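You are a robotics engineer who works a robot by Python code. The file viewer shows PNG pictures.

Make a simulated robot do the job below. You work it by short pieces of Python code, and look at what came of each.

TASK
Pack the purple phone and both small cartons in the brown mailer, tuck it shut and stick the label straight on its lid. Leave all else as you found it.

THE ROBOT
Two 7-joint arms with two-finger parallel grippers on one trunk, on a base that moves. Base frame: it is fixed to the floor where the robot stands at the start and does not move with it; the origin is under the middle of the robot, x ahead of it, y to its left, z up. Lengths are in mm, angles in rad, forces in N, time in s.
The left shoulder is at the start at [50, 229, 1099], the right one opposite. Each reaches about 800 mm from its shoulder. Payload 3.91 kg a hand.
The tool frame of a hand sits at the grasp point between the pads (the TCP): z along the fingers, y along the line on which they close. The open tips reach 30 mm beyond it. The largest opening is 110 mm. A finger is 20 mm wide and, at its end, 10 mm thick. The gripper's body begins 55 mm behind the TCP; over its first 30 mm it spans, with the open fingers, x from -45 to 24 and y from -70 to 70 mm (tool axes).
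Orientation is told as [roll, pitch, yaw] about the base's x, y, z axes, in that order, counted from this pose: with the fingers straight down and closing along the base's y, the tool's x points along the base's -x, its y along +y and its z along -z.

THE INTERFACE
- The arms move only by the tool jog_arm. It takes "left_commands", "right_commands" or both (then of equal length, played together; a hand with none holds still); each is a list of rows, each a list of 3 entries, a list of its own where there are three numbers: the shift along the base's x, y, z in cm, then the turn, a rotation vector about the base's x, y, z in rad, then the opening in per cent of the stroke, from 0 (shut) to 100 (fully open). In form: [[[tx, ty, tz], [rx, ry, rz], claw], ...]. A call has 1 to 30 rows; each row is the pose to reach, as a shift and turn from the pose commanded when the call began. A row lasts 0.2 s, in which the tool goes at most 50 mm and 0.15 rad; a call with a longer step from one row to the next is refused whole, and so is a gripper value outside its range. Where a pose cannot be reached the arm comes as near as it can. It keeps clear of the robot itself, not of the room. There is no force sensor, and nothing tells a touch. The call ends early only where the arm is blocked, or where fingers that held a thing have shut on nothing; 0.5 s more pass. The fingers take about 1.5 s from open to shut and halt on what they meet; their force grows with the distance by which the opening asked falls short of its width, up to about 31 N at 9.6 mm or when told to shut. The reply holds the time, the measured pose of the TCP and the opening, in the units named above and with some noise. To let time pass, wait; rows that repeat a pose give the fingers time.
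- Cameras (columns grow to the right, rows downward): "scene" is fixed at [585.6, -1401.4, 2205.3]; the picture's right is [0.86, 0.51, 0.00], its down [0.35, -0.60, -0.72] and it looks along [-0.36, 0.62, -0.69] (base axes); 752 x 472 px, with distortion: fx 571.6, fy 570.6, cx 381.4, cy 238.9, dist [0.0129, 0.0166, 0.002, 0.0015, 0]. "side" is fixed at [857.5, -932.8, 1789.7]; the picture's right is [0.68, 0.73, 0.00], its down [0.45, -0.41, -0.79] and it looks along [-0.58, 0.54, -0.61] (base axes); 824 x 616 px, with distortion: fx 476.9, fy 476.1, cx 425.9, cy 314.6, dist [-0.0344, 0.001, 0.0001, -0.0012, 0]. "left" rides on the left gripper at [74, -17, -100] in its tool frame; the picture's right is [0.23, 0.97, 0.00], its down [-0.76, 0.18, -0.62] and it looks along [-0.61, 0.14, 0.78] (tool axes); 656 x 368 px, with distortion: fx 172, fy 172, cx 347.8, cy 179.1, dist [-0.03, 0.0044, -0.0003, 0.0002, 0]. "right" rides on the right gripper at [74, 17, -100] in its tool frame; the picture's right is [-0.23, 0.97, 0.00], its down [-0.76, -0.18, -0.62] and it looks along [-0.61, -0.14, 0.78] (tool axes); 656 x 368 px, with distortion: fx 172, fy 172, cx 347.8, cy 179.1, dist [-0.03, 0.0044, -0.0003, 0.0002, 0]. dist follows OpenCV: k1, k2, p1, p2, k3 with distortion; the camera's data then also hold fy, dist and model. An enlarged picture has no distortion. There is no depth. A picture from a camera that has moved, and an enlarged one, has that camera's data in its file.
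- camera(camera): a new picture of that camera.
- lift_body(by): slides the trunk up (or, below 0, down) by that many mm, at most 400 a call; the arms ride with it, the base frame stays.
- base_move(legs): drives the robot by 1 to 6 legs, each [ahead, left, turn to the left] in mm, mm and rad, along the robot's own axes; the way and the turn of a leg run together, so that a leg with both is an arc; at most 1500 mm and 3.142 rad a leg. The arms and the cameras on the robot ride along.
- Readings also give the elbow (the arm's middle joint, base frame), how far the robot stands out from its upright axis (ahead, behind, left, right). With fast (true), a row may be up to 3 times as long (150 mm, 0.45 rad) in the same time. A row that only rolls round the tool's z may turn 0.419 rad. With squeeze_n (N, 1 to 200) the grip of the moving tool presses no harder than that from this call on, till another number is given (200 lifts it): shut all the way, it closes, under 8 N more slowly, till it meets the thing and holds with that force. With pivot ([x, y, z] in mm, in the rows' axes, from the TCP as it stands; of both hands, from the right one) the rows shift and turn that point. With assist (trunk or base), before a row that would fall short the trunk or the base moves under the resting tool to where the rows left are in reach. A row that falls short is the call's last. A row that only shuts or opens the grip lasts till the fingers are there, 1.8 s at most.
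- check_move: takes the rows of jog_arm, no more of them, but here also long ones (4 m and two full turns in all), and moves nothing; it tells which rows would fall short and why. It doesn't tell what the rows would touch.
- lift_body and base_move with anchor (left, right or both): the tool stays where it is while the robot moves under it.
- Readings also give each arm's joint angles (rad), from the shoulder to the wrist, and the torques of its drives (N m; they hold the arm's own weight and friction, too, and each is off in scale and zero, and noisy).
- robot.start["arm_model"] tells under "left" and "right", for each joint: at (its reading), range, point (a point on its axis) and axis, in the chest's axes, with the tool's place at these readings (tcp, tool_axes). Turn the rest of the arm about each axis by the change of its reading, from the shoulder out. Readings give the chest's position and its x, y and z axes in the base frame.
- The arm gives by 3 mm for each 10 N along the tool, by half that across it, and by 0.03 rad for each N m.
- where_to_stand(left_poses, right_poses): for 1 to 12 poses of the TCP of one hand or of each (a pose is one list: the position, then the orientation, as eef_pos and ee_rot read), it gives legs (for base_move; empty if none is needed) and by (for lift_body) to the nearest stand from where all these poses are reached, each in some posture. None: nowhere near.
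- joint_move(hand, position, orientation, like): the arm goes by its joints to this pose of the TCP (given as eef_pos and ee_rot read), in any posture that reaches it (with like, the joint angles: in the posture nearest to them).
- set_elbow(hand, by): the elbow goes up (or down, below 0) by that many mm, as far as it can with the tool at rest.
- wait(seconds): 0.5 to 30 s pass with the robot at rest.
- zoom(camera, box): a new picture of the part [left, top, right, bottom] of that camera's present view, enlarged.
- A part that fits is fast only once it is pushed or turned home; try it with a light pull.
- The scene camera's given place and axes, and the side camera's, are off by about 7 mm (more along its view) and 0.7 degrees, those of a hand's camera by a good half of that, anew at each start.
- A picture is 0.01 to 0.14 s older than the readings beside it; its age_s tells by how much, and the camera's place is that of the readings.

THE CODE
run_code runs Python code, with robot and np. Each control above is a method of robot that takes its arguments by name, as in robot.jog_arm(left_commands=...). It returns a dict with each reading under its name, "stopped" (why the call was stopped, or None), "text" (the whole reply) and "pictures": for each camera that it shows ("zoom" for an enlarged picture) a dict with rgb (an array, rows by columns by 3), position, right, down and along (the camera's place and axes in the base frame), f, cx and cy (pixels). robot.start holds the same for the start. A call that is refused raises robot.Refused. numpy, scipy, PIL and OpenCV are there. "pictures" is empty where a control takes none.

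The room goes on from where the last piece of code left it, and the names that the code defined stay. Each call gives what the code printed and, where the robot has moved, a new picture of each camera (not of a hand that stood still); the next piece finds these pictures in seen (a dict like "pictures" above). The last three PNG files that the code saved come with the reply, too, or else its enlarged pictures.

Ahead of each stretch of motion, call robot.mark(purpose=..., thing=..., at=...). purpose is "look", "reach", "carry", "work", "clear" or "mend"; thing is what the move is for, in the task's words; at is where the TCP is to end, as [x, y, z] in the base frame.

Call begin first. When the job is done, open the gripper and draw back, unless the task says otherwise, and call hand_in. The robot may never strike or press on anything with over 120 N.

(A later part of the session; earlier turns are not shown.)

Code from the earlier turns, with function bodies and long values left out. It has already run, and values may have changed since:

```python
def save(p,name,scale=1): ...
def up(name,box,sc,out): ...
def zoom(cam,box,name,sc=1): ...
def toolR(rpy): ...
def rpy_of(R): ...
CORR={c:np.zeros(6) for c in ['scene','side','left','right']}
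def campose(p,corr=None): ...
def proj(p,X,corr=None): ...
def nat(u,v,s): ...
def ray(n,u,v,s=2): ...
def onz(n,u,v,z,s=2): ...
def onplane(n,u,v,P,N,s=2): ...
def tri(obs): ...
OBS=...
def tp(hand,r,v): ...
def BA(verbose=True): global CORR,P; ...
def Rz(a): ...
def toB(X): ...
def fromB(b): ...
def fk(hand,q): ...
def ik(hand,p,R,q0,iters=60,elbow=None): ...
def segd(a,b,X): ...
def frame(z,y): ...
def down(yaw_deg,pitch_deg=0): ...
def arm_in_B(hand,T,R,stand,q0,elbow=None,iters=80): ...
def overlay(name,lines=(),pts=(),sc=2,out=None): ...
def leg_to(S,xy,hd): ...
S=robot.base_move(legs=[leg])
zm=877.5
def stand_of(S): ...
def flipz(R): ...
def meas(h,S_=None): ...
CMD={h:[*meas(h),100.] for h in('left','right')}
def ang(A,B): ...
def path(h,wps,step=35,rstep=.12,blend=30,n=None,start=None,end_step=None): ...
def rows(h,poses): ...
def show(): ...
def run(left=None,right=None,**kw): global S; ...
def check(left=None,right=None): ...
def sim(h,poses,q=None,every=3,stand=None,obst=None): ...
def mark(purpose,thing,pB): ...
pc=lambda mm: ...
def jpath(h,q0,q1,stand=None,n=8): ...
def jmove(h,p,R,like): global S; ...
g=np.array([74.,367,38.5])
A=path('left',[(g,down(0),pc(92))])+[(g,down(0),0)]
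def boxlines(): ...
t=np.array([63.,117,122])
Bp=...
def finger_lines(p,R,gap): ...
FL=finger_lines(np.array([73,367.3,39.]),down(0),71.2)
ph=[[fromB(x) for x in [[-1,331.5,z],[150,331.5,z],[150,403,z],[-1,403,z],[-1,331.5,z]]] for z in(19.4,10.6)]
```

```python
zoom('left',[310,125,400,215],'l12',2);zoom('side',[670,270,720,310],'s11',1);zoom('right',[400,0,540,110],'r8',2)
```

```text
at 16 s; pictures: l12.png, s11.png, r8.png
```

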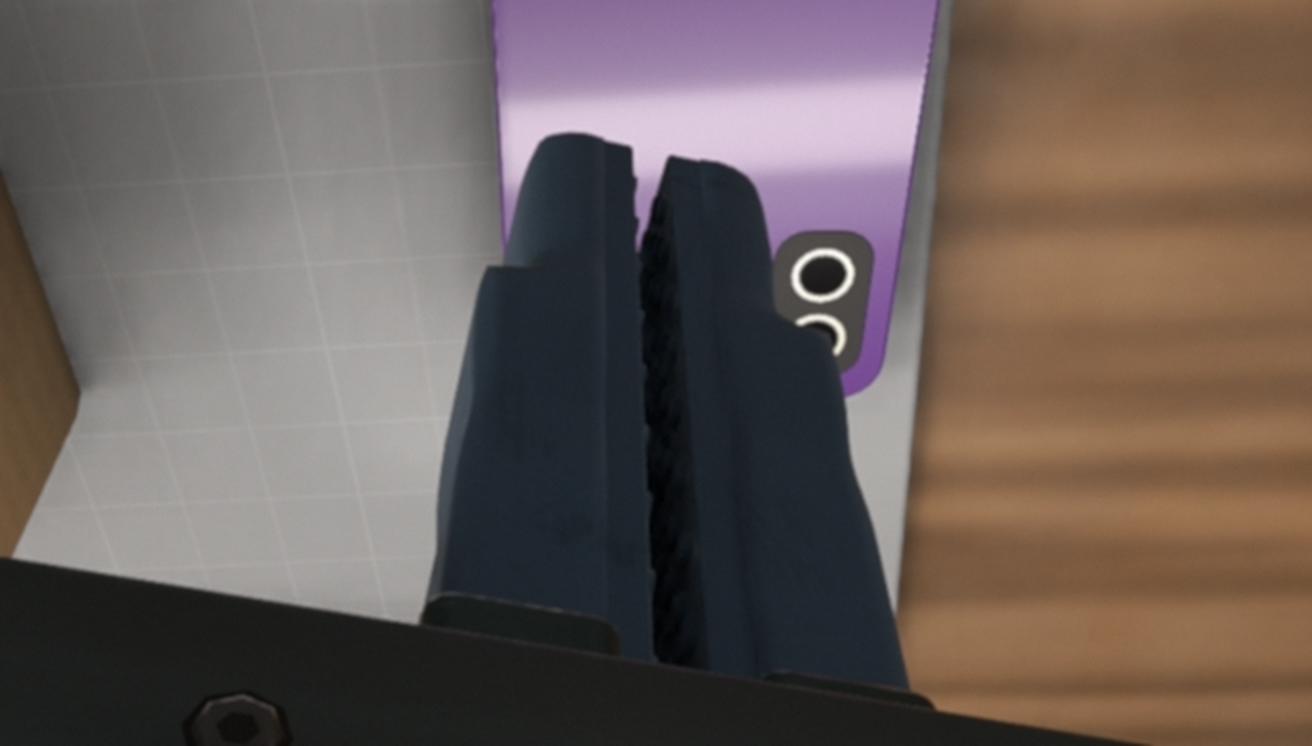

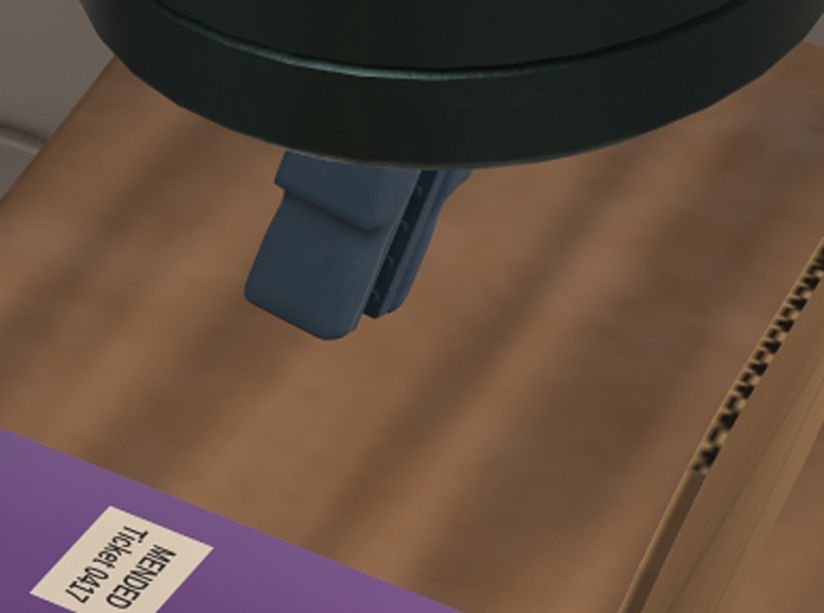

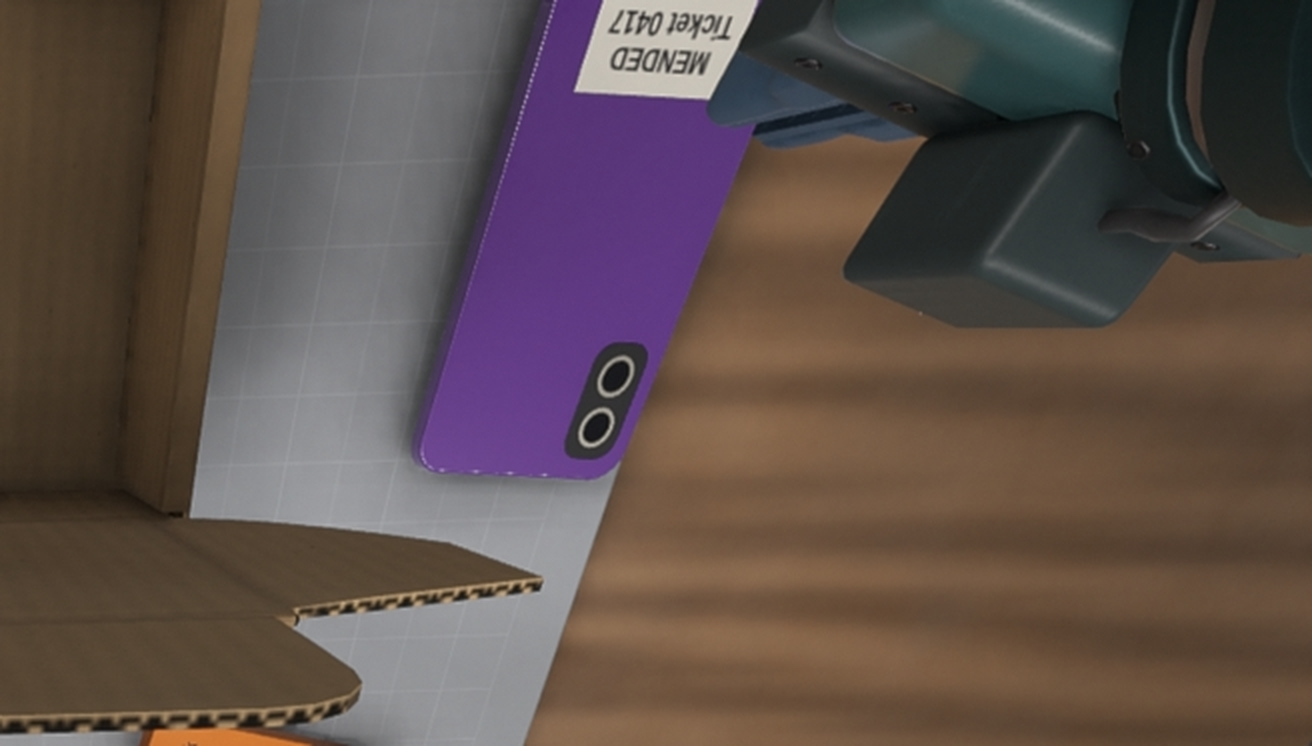

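```python
for k,c in zip(['pl1','pl2','pl3','pl4'],[(764,157),(735,245),(572,206),(590,111)]): OBS[k].append(('l9',*c,2))
BA(False);print({c:(CORR[c][:3],np.degrees(CORR[c][3:]).round(2).tolist()) for c in CORR})
print([toB(P[k]) for k in('mNL','mFR','pl1','bNRt','wgL','wgR')])
q=np.array([toB(tri([('l11',*a,2),('c9',*b,2)])[0]) for a,b in zip([(741,318),(733,378),(626,378),(625,319)],[(448,428),(563,458),(524,584),(407,553)])]);print(q,q.mean(0))
g=np.array([71.5,366.7,32.]);Rg=down(-3.6)
CMD['left'][2]=pc(4)
mark('mend','purple phone',g)
A=path('left',[(CMD['left'][0]+[0,0,-1],CMD['left'][1],pc(90)),([g[0],g[1],62],Rg,pc(90))],n=7)
A+=path('left',[(g,Rg,pc(90))],start=A[-1],n=3)+[(g,Rg,0)]
run(left=A)
zoom('left',[220,0,480,230],'l13',1)
mark('carry','purple phone',g+[0,0,9])
run(left=[(g+[0,0,4],Rg,0),(g+[0,0,9],Rg,0)])
zoom('left',[220,0,480,230],'l14',1);zoom('scene',[595,155,675,205],'c10',1)
```

```text
{'scene': (array([  2.2,   0.9, -13. ]), [-0.02, -0.07, -0.08]), 'side': (array([-2.6, -0.5,  2.2]), [0.19, -0.02, -0.36]), 'left': (array([-2.6,  0.9, -5.4]), [-0.34, -0.24, -0.22]), 'right': (array([ 4.4, -1.1, -0.6]), [-0.15, 0.11, -0.29])}
[array([-19.3, 408.5,  -0.7]), array([ 311.1, -149. ,   -0.6]), array([ 33.5, 388.7,  19.2]), array([ 0.5,  0.6, 77.4]), array([148.8, 288.7, 191.6]), array([149.3, -52.8, 192.6])]
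[[ 31.3 392.4  18.3]
 [ 53.5 390.2  19.2]
 [ 50.8 346.2  19.2]
 [ 28.7 347.5  18.9]] [ 41.1 369.1  18.9]
["left joints allow a turn about the tool's z of: [3.84, -2.967]"]
left [ 70.8 367.1  31.6] err [-0.7  0.4 -0.4] [ 0.1  0.2 -0.1] gap 71.2 q [0.85, 0.794, -1.229, 1.808, 1.052, -1.496, 0.684] elbow [-156.2  557.1  257.2]
right [172.7 125.3 372.3] err [0. 0. 0.] [0. 0. 0.] gap 110.1 q [1.777, 0.319, -1.34, 1.457, -1.401, 1.881, -1.955] elbow [ 100.1 -150.9  467.7]
t 19.6 chest z 1280.2 stopped: None
["left joints allow a turn about the tool's z of: [3.84, -2.793]"]
left [ 71.  366.7  40.5] err [-0.5 -0.  -0.5] [ 0.1  0.2 -0.1] gap 71.2 q [0.86, 0.801, -1.22, 1.826, 1.065, -1.515, 0.691] elbow [-160.4  554.2  257.4]
right [172.8 125.4 372.2] err [ 0.1  0.1 -0.1] [0. 0. 0.] gap 110.1 q [1.777, 0.319, -1.34, 1.457, -1.401, 1.881, -1.955] elbow [ 100.1 -150.9  467.7]
t 20.5 chest z 1280.2 stopped: None
at 20 s; pictures: scene, left, side, l13.png, l14.png, c10.png
```

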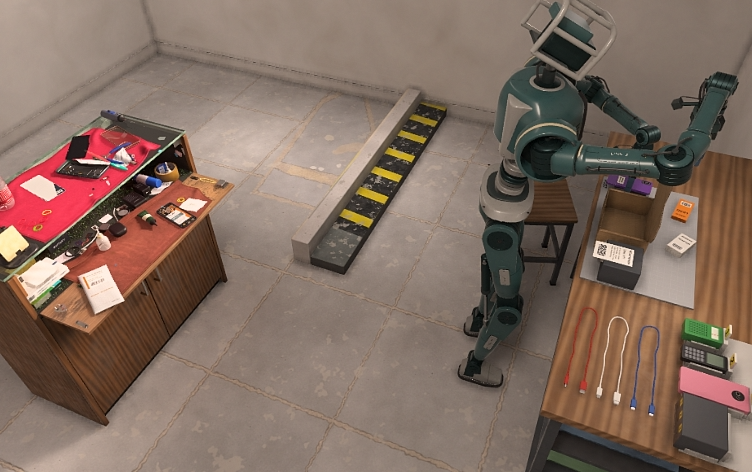

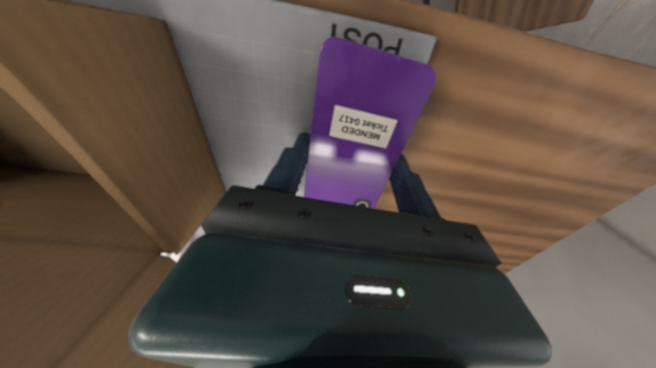

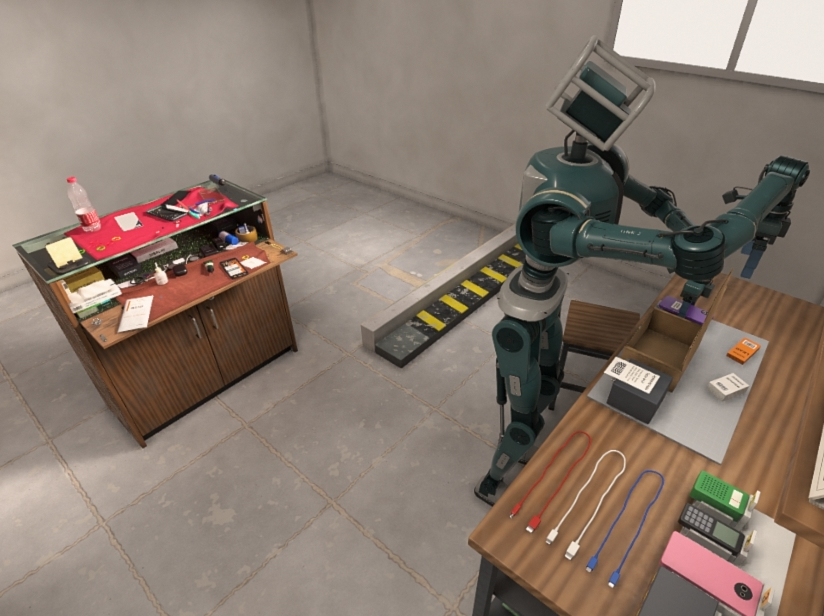

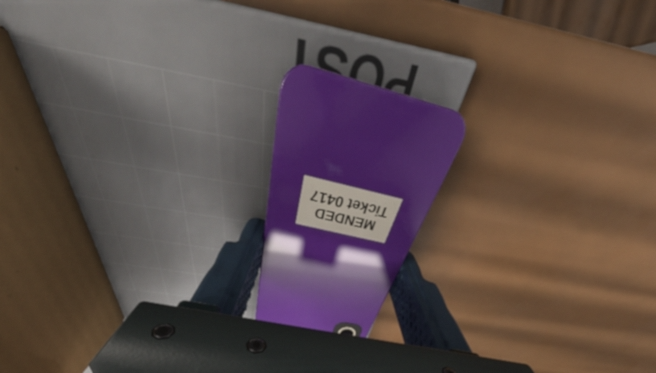

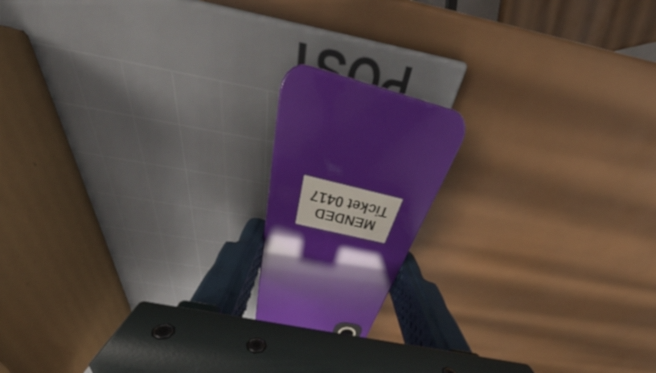

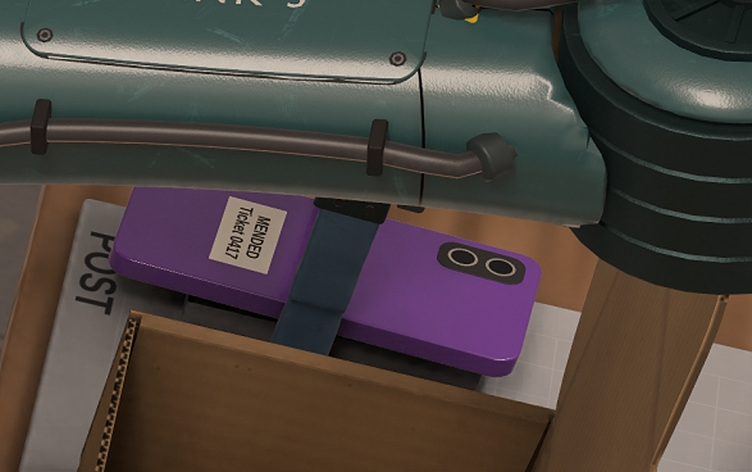

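```python
t=np.array([63.,117.5,122])
Bp=path('left',[([62,367,128],down(-6),0),([48,230,132],down(-72),0),([62,118,130],down(-90),0),(t,down(-90),0)],step=27,rstep=.11)
mark('carry','purple phone',t)
run(left=Bp)
zoom('left',[220,0,480,230],'l14',1)
zoom('left',[100,0,600,280],'l15',2);overlay('l15',lines=boxlines());zoom('side',[600,260,760,400],'s10',1)
```

```text
["left joints allow a turn about the tool's z of: [2.793, -3.316]"]
left [ 61.8 117.4 124. ] err [-1.2 -0.1  2. ] [ 0.1 -0.3  0.3] gap 71.2 q [1.143, 0.162, -1.422, 1.778, 1.164, -1.724, -0.211] elbow [-22.4 404.7 275.8]
right [172.7 125.5 372.3] err [0.  0.2 0. ] [0. 0. 0.] gap 110.1 q [1.778, 0.319, -1.34, 1.456, -1.4, 1.883, -1.955] elbow [ 100.1 -150.9  467.7]
t 24.8 chest z 1279.8 stopped: None
at 25 s; pictures: scene, left, side, l14.png, l15.png, s10.png
```

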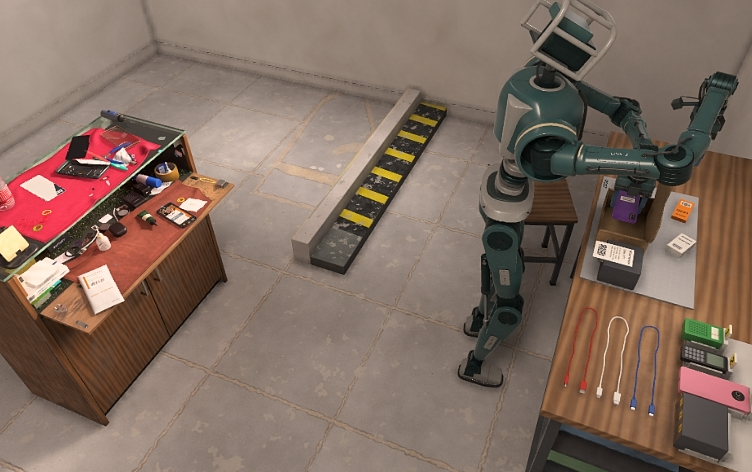

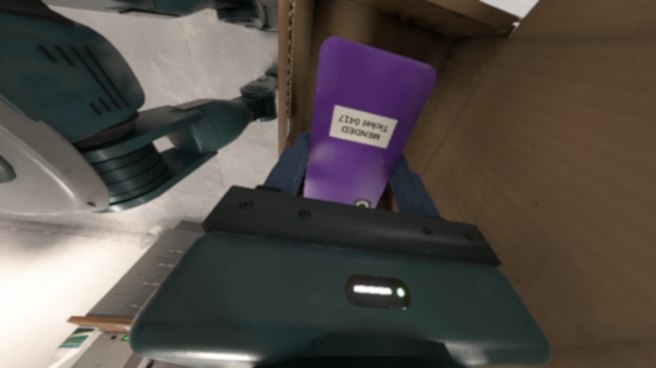

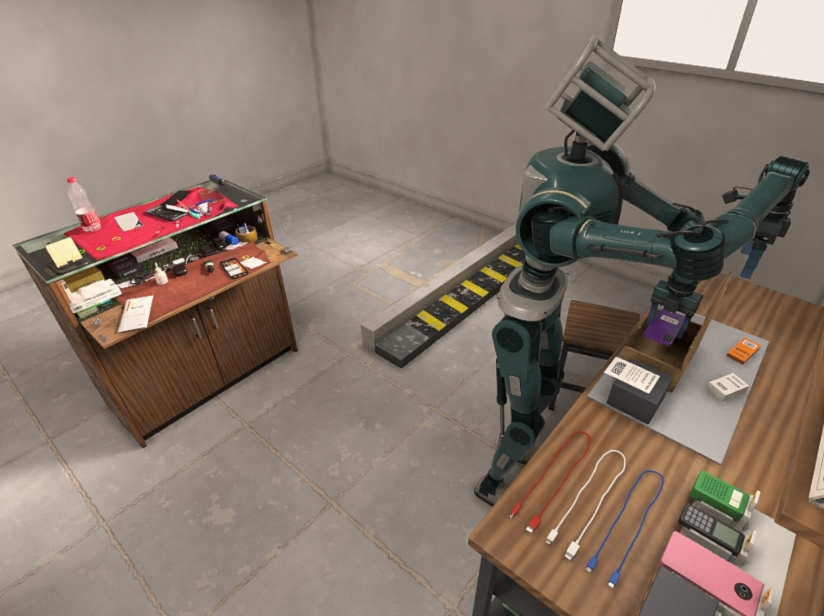

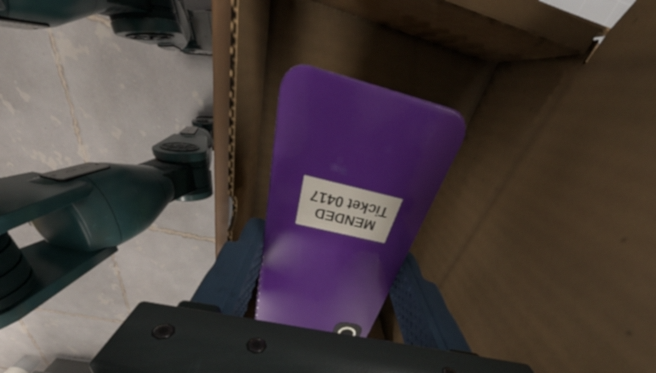

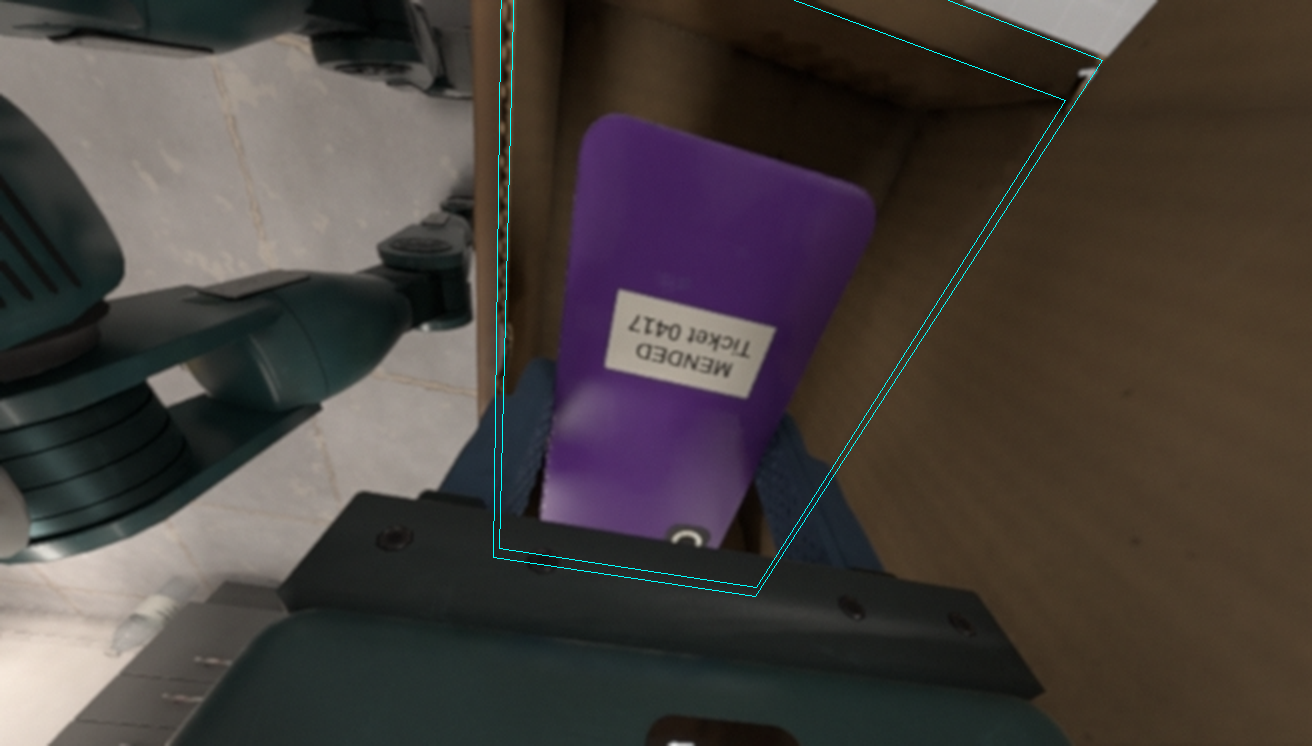

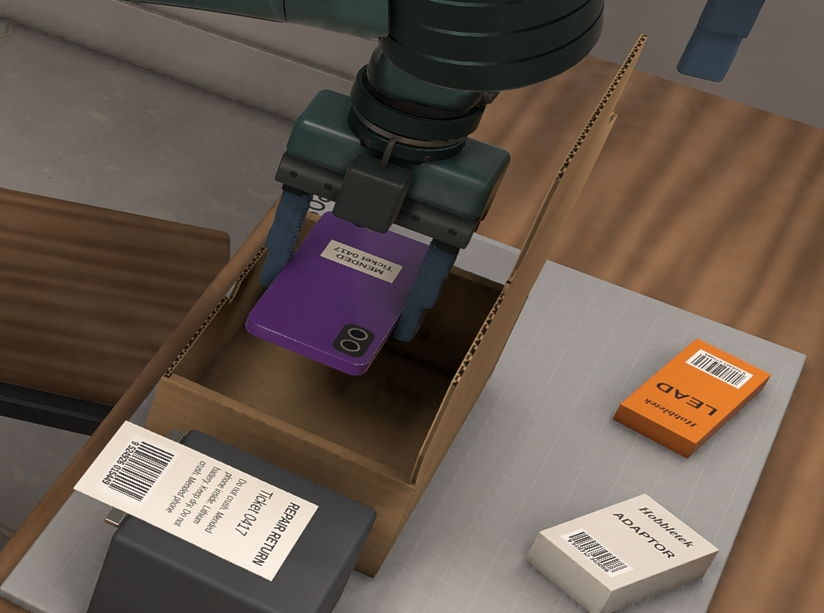

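```python
t=np.array([69.,117.5,32.5])
mark('carry','purple phone',t)
A=path('left',[(t,down(-90),0)],step=25)+[(t,down(-90),pc(77))]
run(left=A)
zoom('left',[100,0,600,280],'l15',2);overlay('l15',lines=boxlines());zoom('side',[600,260,760,400],'s10',1)
```

```text
["left joints allow a turn about the tool's z of: [2.793, -3.84]"]
left [ 67.9 118.8  33.6] err [-1.1  1.3  1.1] [ 0.2 -0.2 -0.1] gap 77.0 q [1.035, 0.157, -1.55, 1.623, 1.035, -1.538, -0.302] elbow [-38.2 401.9 244. ]
right [172.7 125.4 372.3] err [0.  0.1 0. ] [0. 0. 0.] gap 110.1 q [1.778, 0.319, -1.34, 1.456, -1.4, 1.881, -1.955] elbow [ 100.1 -150.9  467.7]
t 26.5 chest z 1279.9 stopped: None
at 27 s; pictures: scene, left, side, l15.png, s10.png
```

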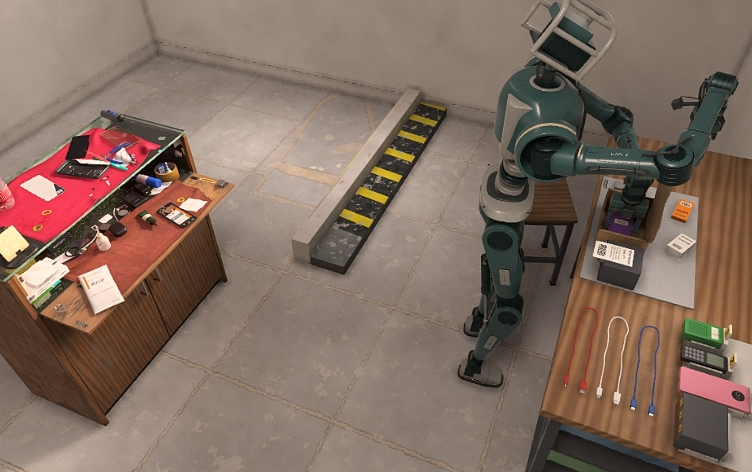

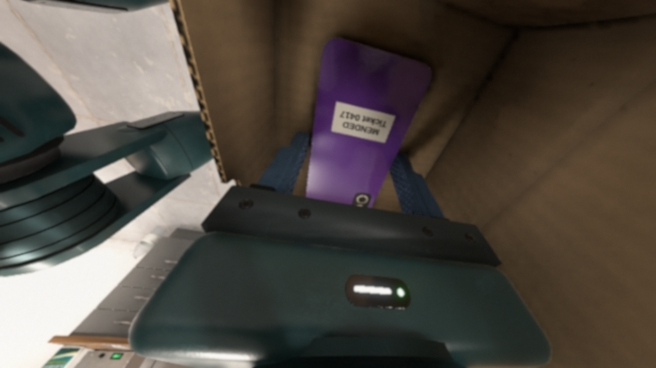

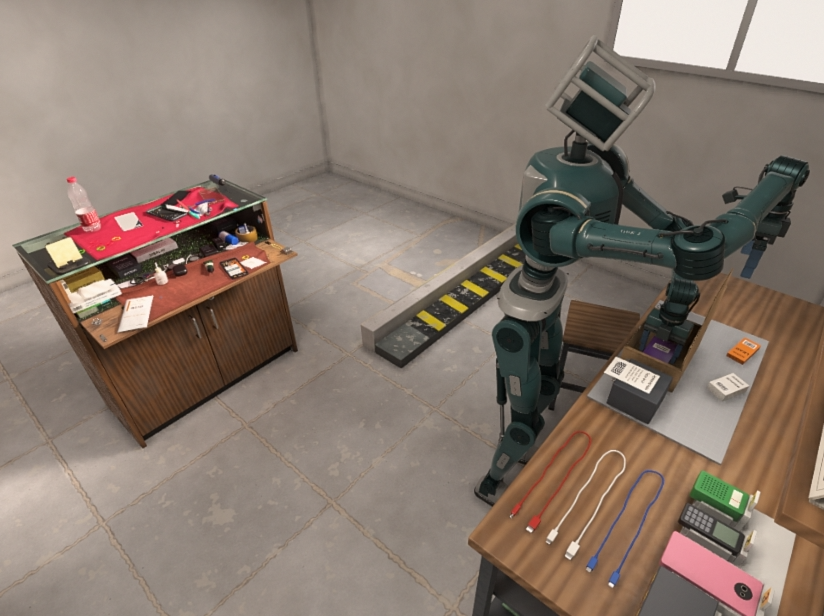

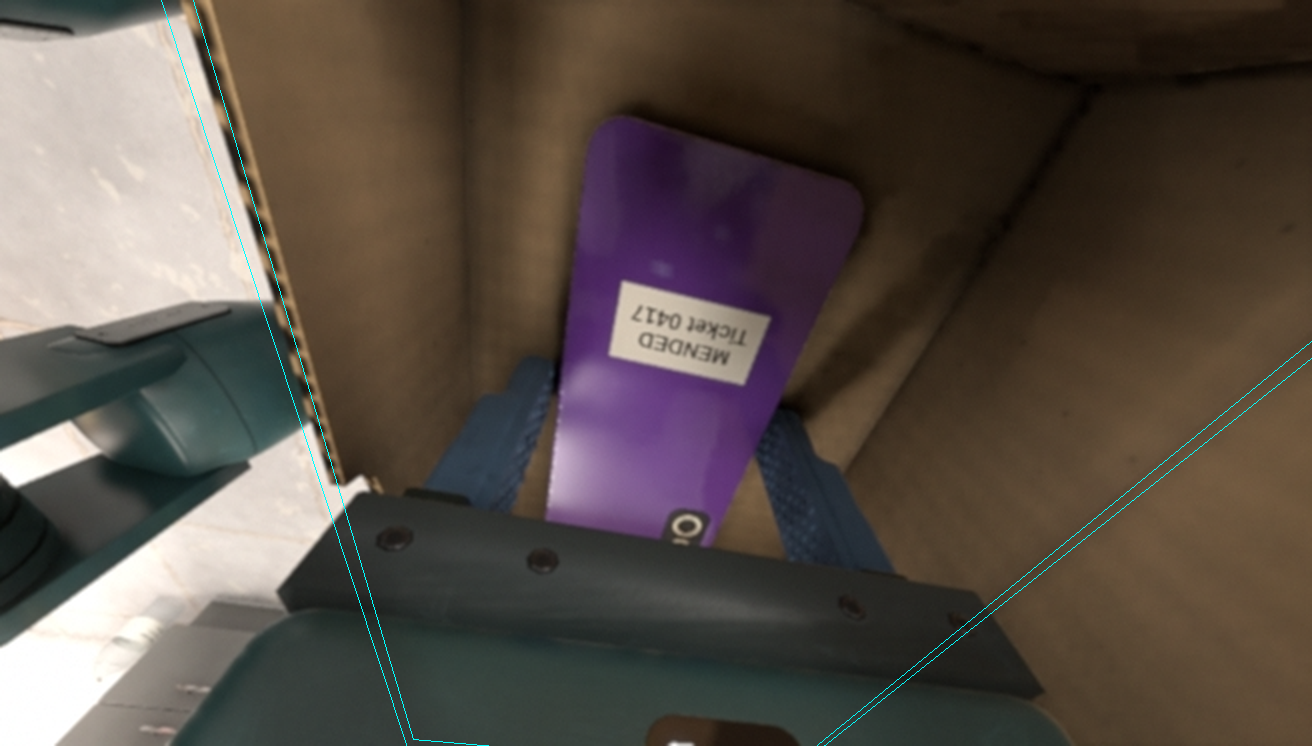

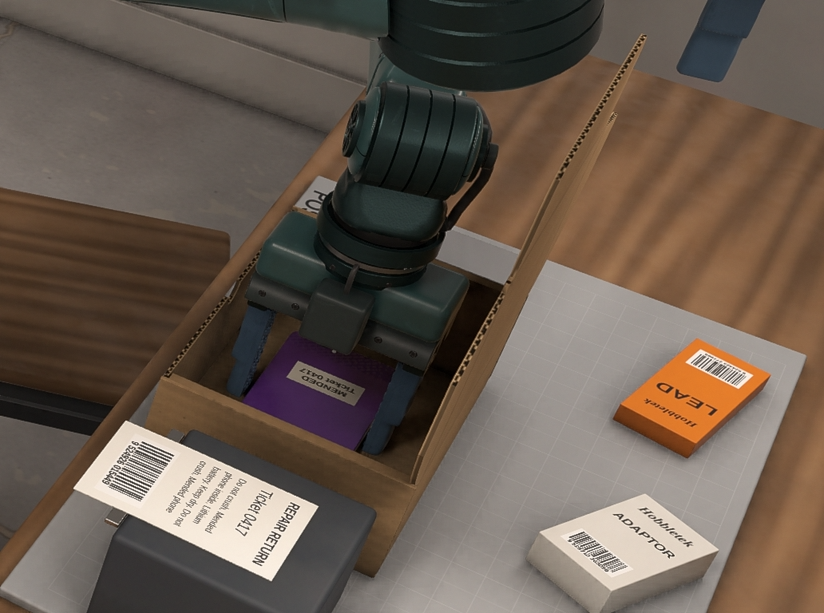

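```python
Wc=toB(np.mean([P[k] for k in('wA','wB','wC','wD')],0));Oc=toB(np.mean([P[k] for k in('oA','oB','oC','oD')],0))
def yawof(a,b,c,d):
    e=toB(P[a])-toB(P[d])+toB(P[b])-toB(P[c]);return np.degrees(np.arctan2(e[1],e[0]))
yo=yawof('oA','oB','oC','oD')-180;yw=yawof('wA','wB','wC','wD')-180;print(Wc,Oc,yo,yw)
A=path('left',[([64,118,135],down(-90),pc(77)),([55,362,138],down(-90),pc(77)),([250,362,130],down(-98),pc(72)),([Oc[0],Oc[1],85],down(yo),pc(72))],step=38,blend=45)
Bp=path('right',[([255,108,350],down(-50),pc(90)),([Wc[0],Wc[1],230],down(yw+8),pc(76)),([Wc[0],Wc[1],130],down(yw),pc(76))],n=len(A),blend=40)
print(len(A),max(ang(a[1],b[1]) for a,b in zip(Bp[:-1],Bp[1:])))
sim('left',A+path('left',[([Oc[0],Oc[1],31],down(yo),0)],start=A[-1]),every=2);sim('right',Bp+path('right',[([Wc[0],Wc[1],32],down(yw),0)],start=Bp[-1]),every=3)
check(left=A,right=Bp)
```

```text
[259.5 106.3  23.4] [259.3 300.5  13.8] -101.96694423012416 -117.48746790654656
18 0.14868880805160659
0 [ 68. 118.  51.] err 0 clr 93 elbow [-33. 401. 251.] [1.06, 0.16, -1.53, 1.66, 1.06, -1.57, -0.28]
2 [ 65. 125. 119.] err 0 clr 87 elbow [-22. 411. 278.] [1.15, 0.19, -1.44, 1.78, 1.17, -1.7, -0.23]
4 [ 62. 184. 136.] err 0 clr 95 elbow [-42. 464. 288.] [1.16, 0.37, -1.39, 1.91, 1.22, -1.72, -0.29]
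6 [ 59. 259. 137.] err 0 clr 112 elbow [-82. 523. 299.] [1.16, 0.6, -1.35, 2.0, 1.25, -1.69, -0.43]
8 [ 58. 332. 138.] err 0 clr 162 elbow [-129.  568.  313.] [1.15, 0.82, -1.32, 2.02, 1.28, -1.64, -0.61]
10 [102. 362. 136.] err 0 clr 161 elbow [-121.  564.  318.] [1.18, 0.79, -1.31, 1.83, 1.3, -1.61, -0.8]
12 [177. 362. 133.] err 0 clr 154 elbow [-75. 526. 320.] [1.24, 0.61, -1.32, 1.48, 1.29, -1.6, -1.02]
14 [243. 354. 124.] err 0 clr 160 elbow [-33. 473. 324.] [1.29, 0.39, -1.34, 1.09, 1.28, -1.56, -1.24]
16 [258. 310.  92.] err 0 clr 120 elbow [-16. 430. 312.] [1.26, 0.24, -1.37, 0.94, 1.25, -1.49, -1.29]
18 [259. 300.  75.] err 0 clr 105 elbow [-14. 419. 305.] [1.24, 0.21, -1.38, 0.89, 1.24, -1.46, -1.31]
20 [259. 300.  37.] err 0 clr 79 elbow [-15. 406. 290.] [1.19, 0.16, -1.4, 0.79, 1.22, -1.38, -1.35]
21 [259. 300.  31.] err 0 clr 75 elbow [-15. 403. 287.] [1.18, 0.16, -1.4, 0.77, 1.22, -1.37, -1.36]
0 [178. 124. 371.] err 0 clr 232 elbow [ 102. -152.  468.] [1.78, 0.32, -1.35, 1.45, -1.41, 1.88, -1.9]
3 [213. 117. 361.] err 0 clr 228 elbow [ 102. -150.  466.] [1.77, 0.32, -1.39, 1.33, -1.44, 1.85, -1.57]
6 [247. 110. 352.] err 0 clr 224 elbow [ 103. -143.  464.] [1.77, 0.3, -1.43, 1.2, -1.46, 1.82, -1.25]
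9 [256. 107. 311.] err 0 clr 199 elbow [ 106. -147.  446.] [1.71, 0.31, -1.47, 1.21, -1.5, 1.75, -0.82]
12 [258. 107. 259.] err 0 clr 164 elbow [ 108. -152.  421.] [1.63, 0.33, -1.51, 1.24, -1.54, 1.66, -0.37]
15 [259. 106. 173.] err 0 clr 105 elbow [ 108. -153.  380.] [1.5, 0.33, -1.58, 1.24, -1.63, 1.52, -0.04]
18 [259. 106. 116.] err 0 clr 73 elbow [ 105. -147.  352.] [1.41, 0.32, -1.62, 1.2, -1.68, 1.42, 0.0]
21 [259. 106.  40.] err 0 clr 52 elbow [  97. -132.  315.] [1.29, 0.26, -1.66, 1.07, -1.74, 1.3, -0.05]
22 [259. 106.  32.] err 0 clr 50 elbow [  96. -130.  311.] [1.27, 0.25, -1.67, 1.05, -1.74, 1.28, -0.06]
every row is in reach
at 27 s; pictures: scene, side
```

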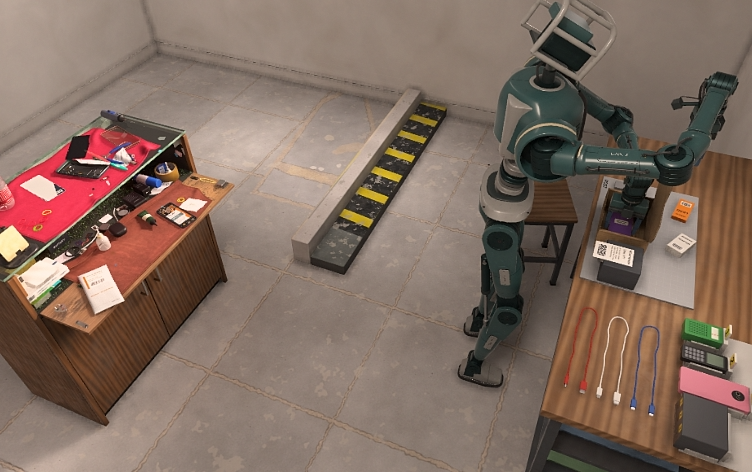

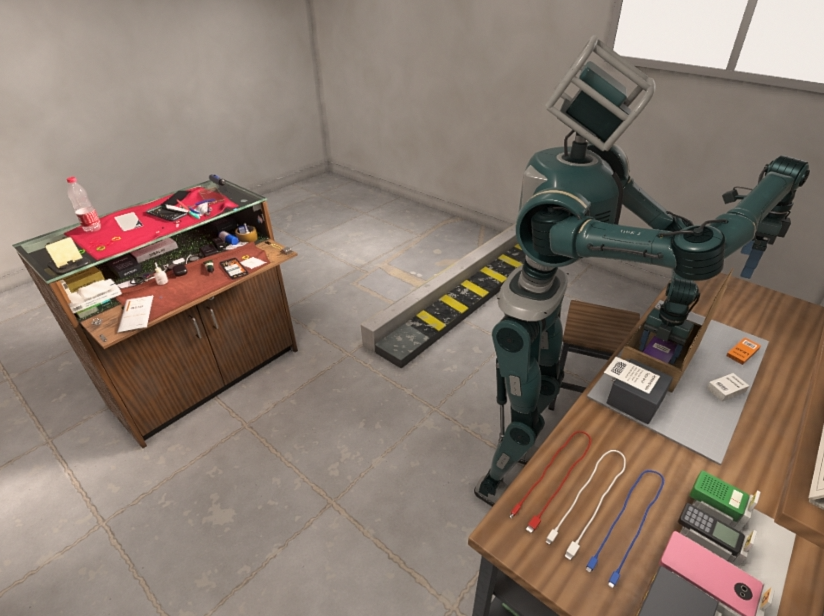

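```python
mark('reach','both small cartons',[Oc[0],Oc[1],85])
run(left=A,right=Bp)
oc=[[P[k] for k in('oA','oB','oC','oD','oA')],[P[k] for k in('wA','wB','wC','wD','wA')]]
zoom('left',[220,40,480,230],'l16',2);overlay('l16',lines=oc)
zoom('right',[220,40,480,230],'r16',2);overlay('r16',lines=oc)
zoom('side',[620,220,820,420],'s10',1)
sim('left',path('left',[([Oc[0],Oc[1],31],down(yo),0)]),every=9);sim('right',path('right',[([Wc[0],Wc[1],32],down(yw),0)]),every=9)
```

```text
["left joints allow a turn about the tool's z of: [1.745, -4.363]", "right joints allow a turn about the tool's z of: [2.967, -2.967]"]
left [258.7 300.2  85.8] err [-0.6 -0.3  0.8] [ 0.1  0.  -0.2] gap 71.3 q [1.244, 0.213, -1.351, 0.913, 1.227, -1.491, -1.304] elbow [-15.  421.2 306.2]
right [260.4 107.2 131.1] err [0.9 0.8 1.1] [ 0.1  0.1 -0.2] gap 75.7 q [1.539, 0.3, -1.794, 1.201, -1.513, 1.344, 0.005] elbow [ 110.4 -144.3  388.9]
t 30.6 chest z 1278.3 stopped: None
0 [259. 300.  75.] err 0 clr 104 elbow [-15. 419. 302.] [1.23, 0.21, -1.35, 0.9, 1.22, -1.47, -1.31]
3 [259. 300.  31.] err 0 clr 74 elbow [-16. 403. 284.] [1.17, 0.16, -1.37, 0.78, 1.2, -1.38, -1.36]
0 [259. 106. 116.] err 0 clr 80 elbow [ 109. -143.  380.] [1.52, 0.3, -1.8, 1.2, -1.53, 1.32, 0.01]
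4 [259. 106.  32.] err 0 clr 53 elbow [ 102. -124.  334.] [1.37, 0.23, -1.85, 1.05, -1.58, 1.19, -0.05]
at 31 s; pictures: scene, right, left, side, l16.png, r16.png, s10.png
```

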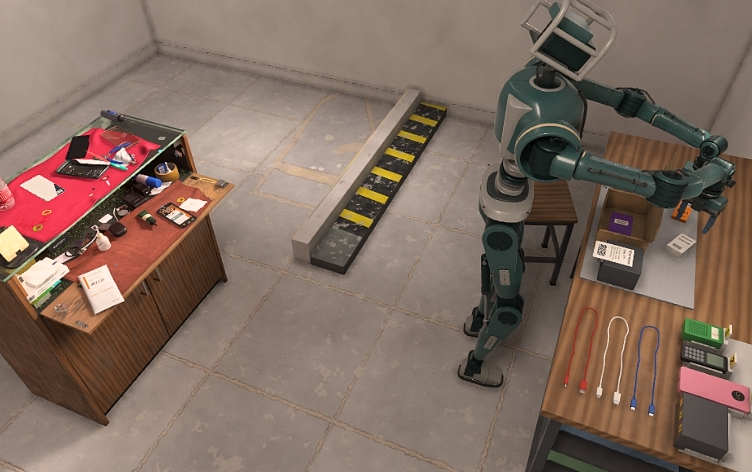

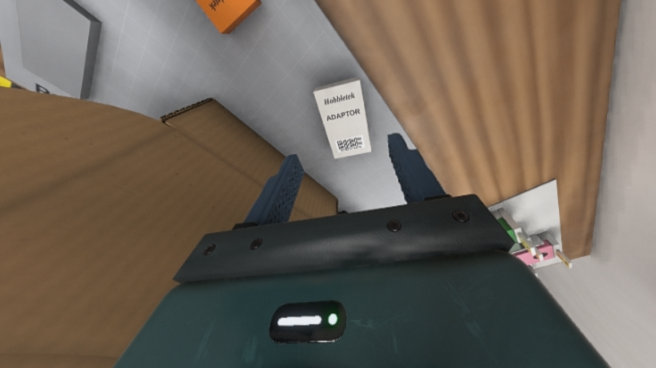

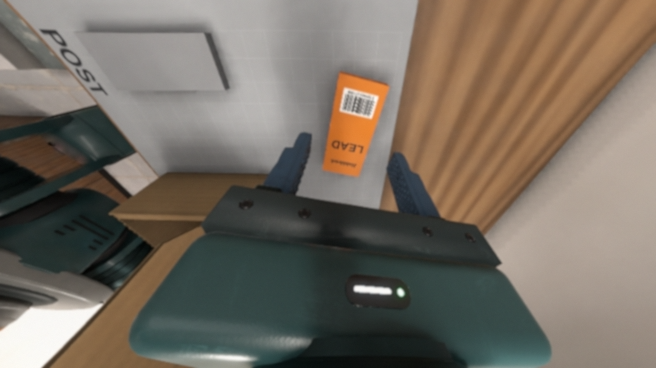

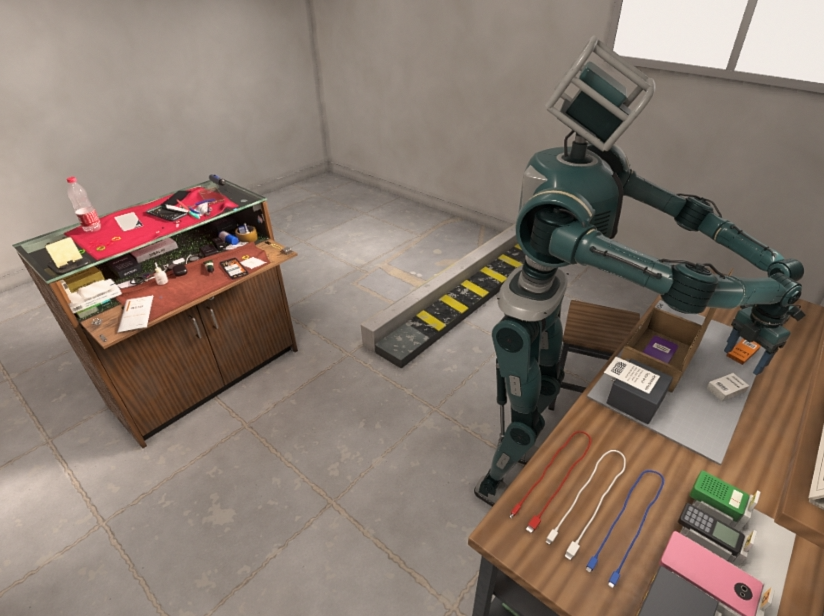

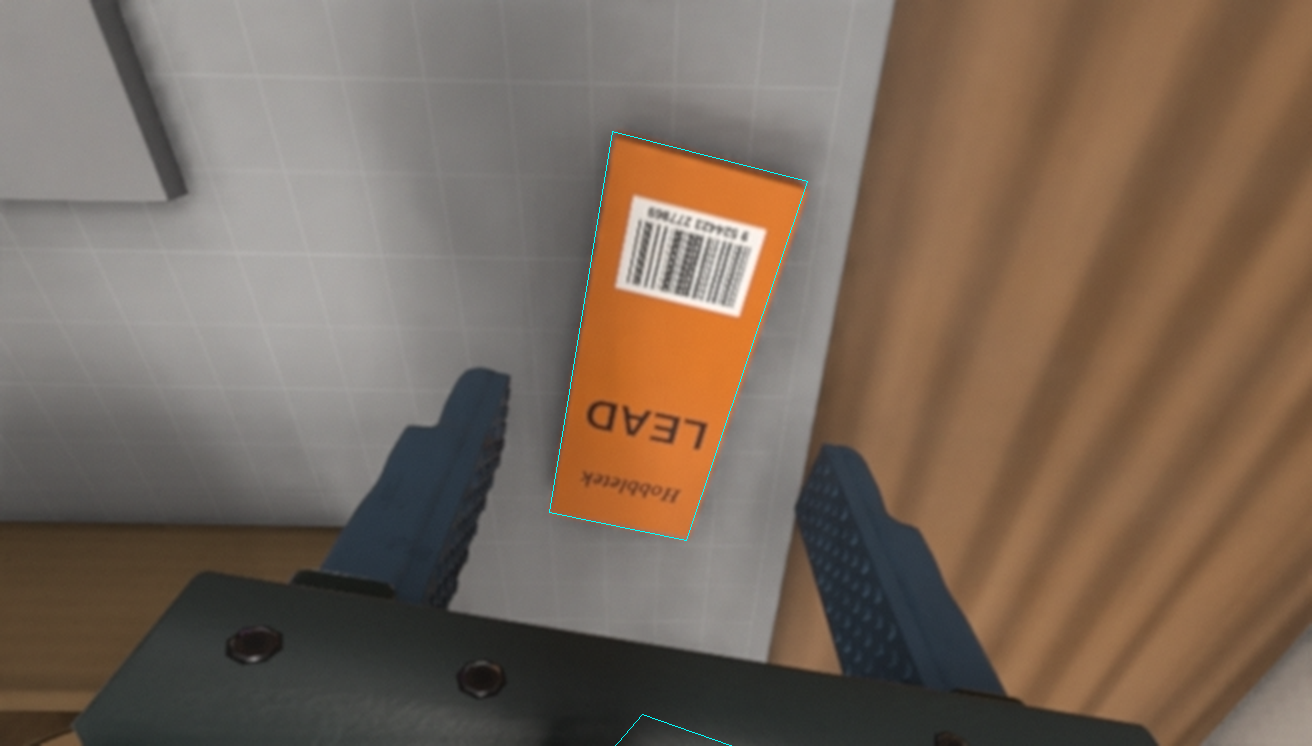

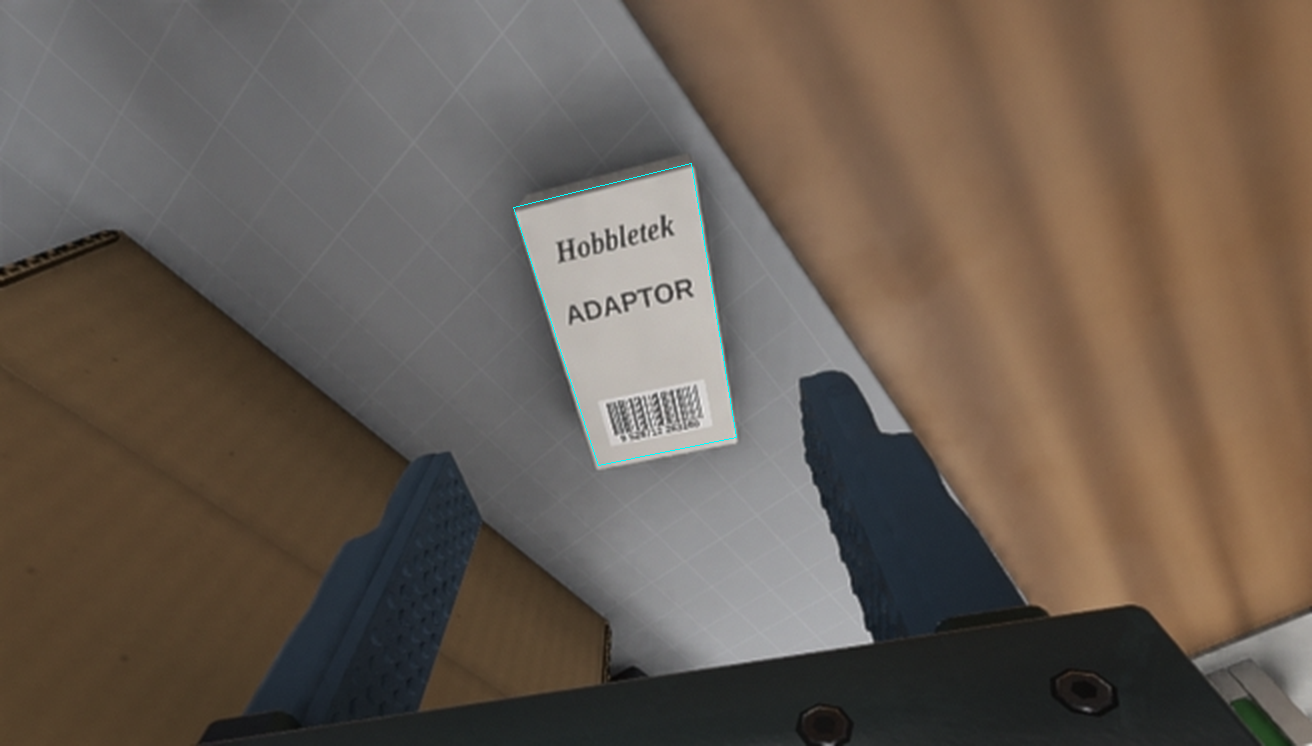

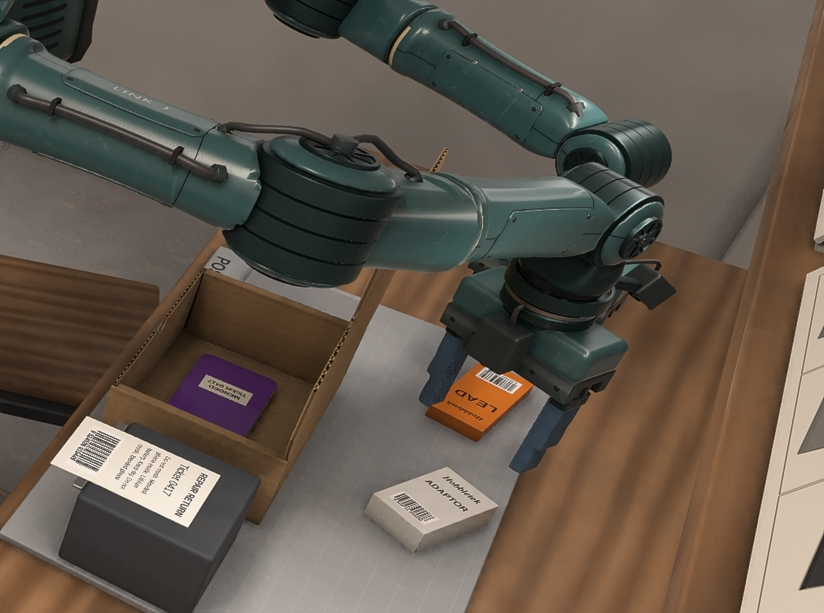

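```python
go=np.array([Oc[0],Oc[1]-.5,30.]);gw=np.array([Wc[0]-.5,Wc[1]-1,31.5])
mark('reach','both small cartons',go)
A=path('left',[(go,down(yo),pc(66))],n=5)+[(go,down(yo),0)]
Bp=path('right',[(gw,down(yw),pc(70))],n=5)+[(gw,down(yw),0)]
run(left=A,right=Bp,squeeze_n=18)
zoom('left',[220,40,480,230],'l17',1);zoom('right',[220,40,480,230],'r17',1);zoom('side',[620,220,820,420],'s10',1)
```

```text
["left joints allow a turn about the tool's z of: [1.571, -4.538]", "right joints allow a turn about the tool's z of: [2.967, -2.793]"]
left [260.6 301.2  30.9] err [1.2 1.2 0.9] [ 0.1  0.  -0.2] gap 46.7 q [1.175, 0.148, -1.388, 0.761, 1.211, -1.372, -1.37] elbow [-15.9 400.  287.3]
right [260.5 105.7  31. ] err [ 1.6  0.3 -0.5] [ 0.1 -0.1 -0.2] gap 51.2 q [1.361, 0.232, -1.845, 1.042, -1.59, 1.19, -0.051] elbow [ 102.6 -124.9  336.1]
t 33.0 chest z 1280.5 stopped: None
at 33 s; pictures: scene, right, left, side, l17.png, r17.png, s10.png
```

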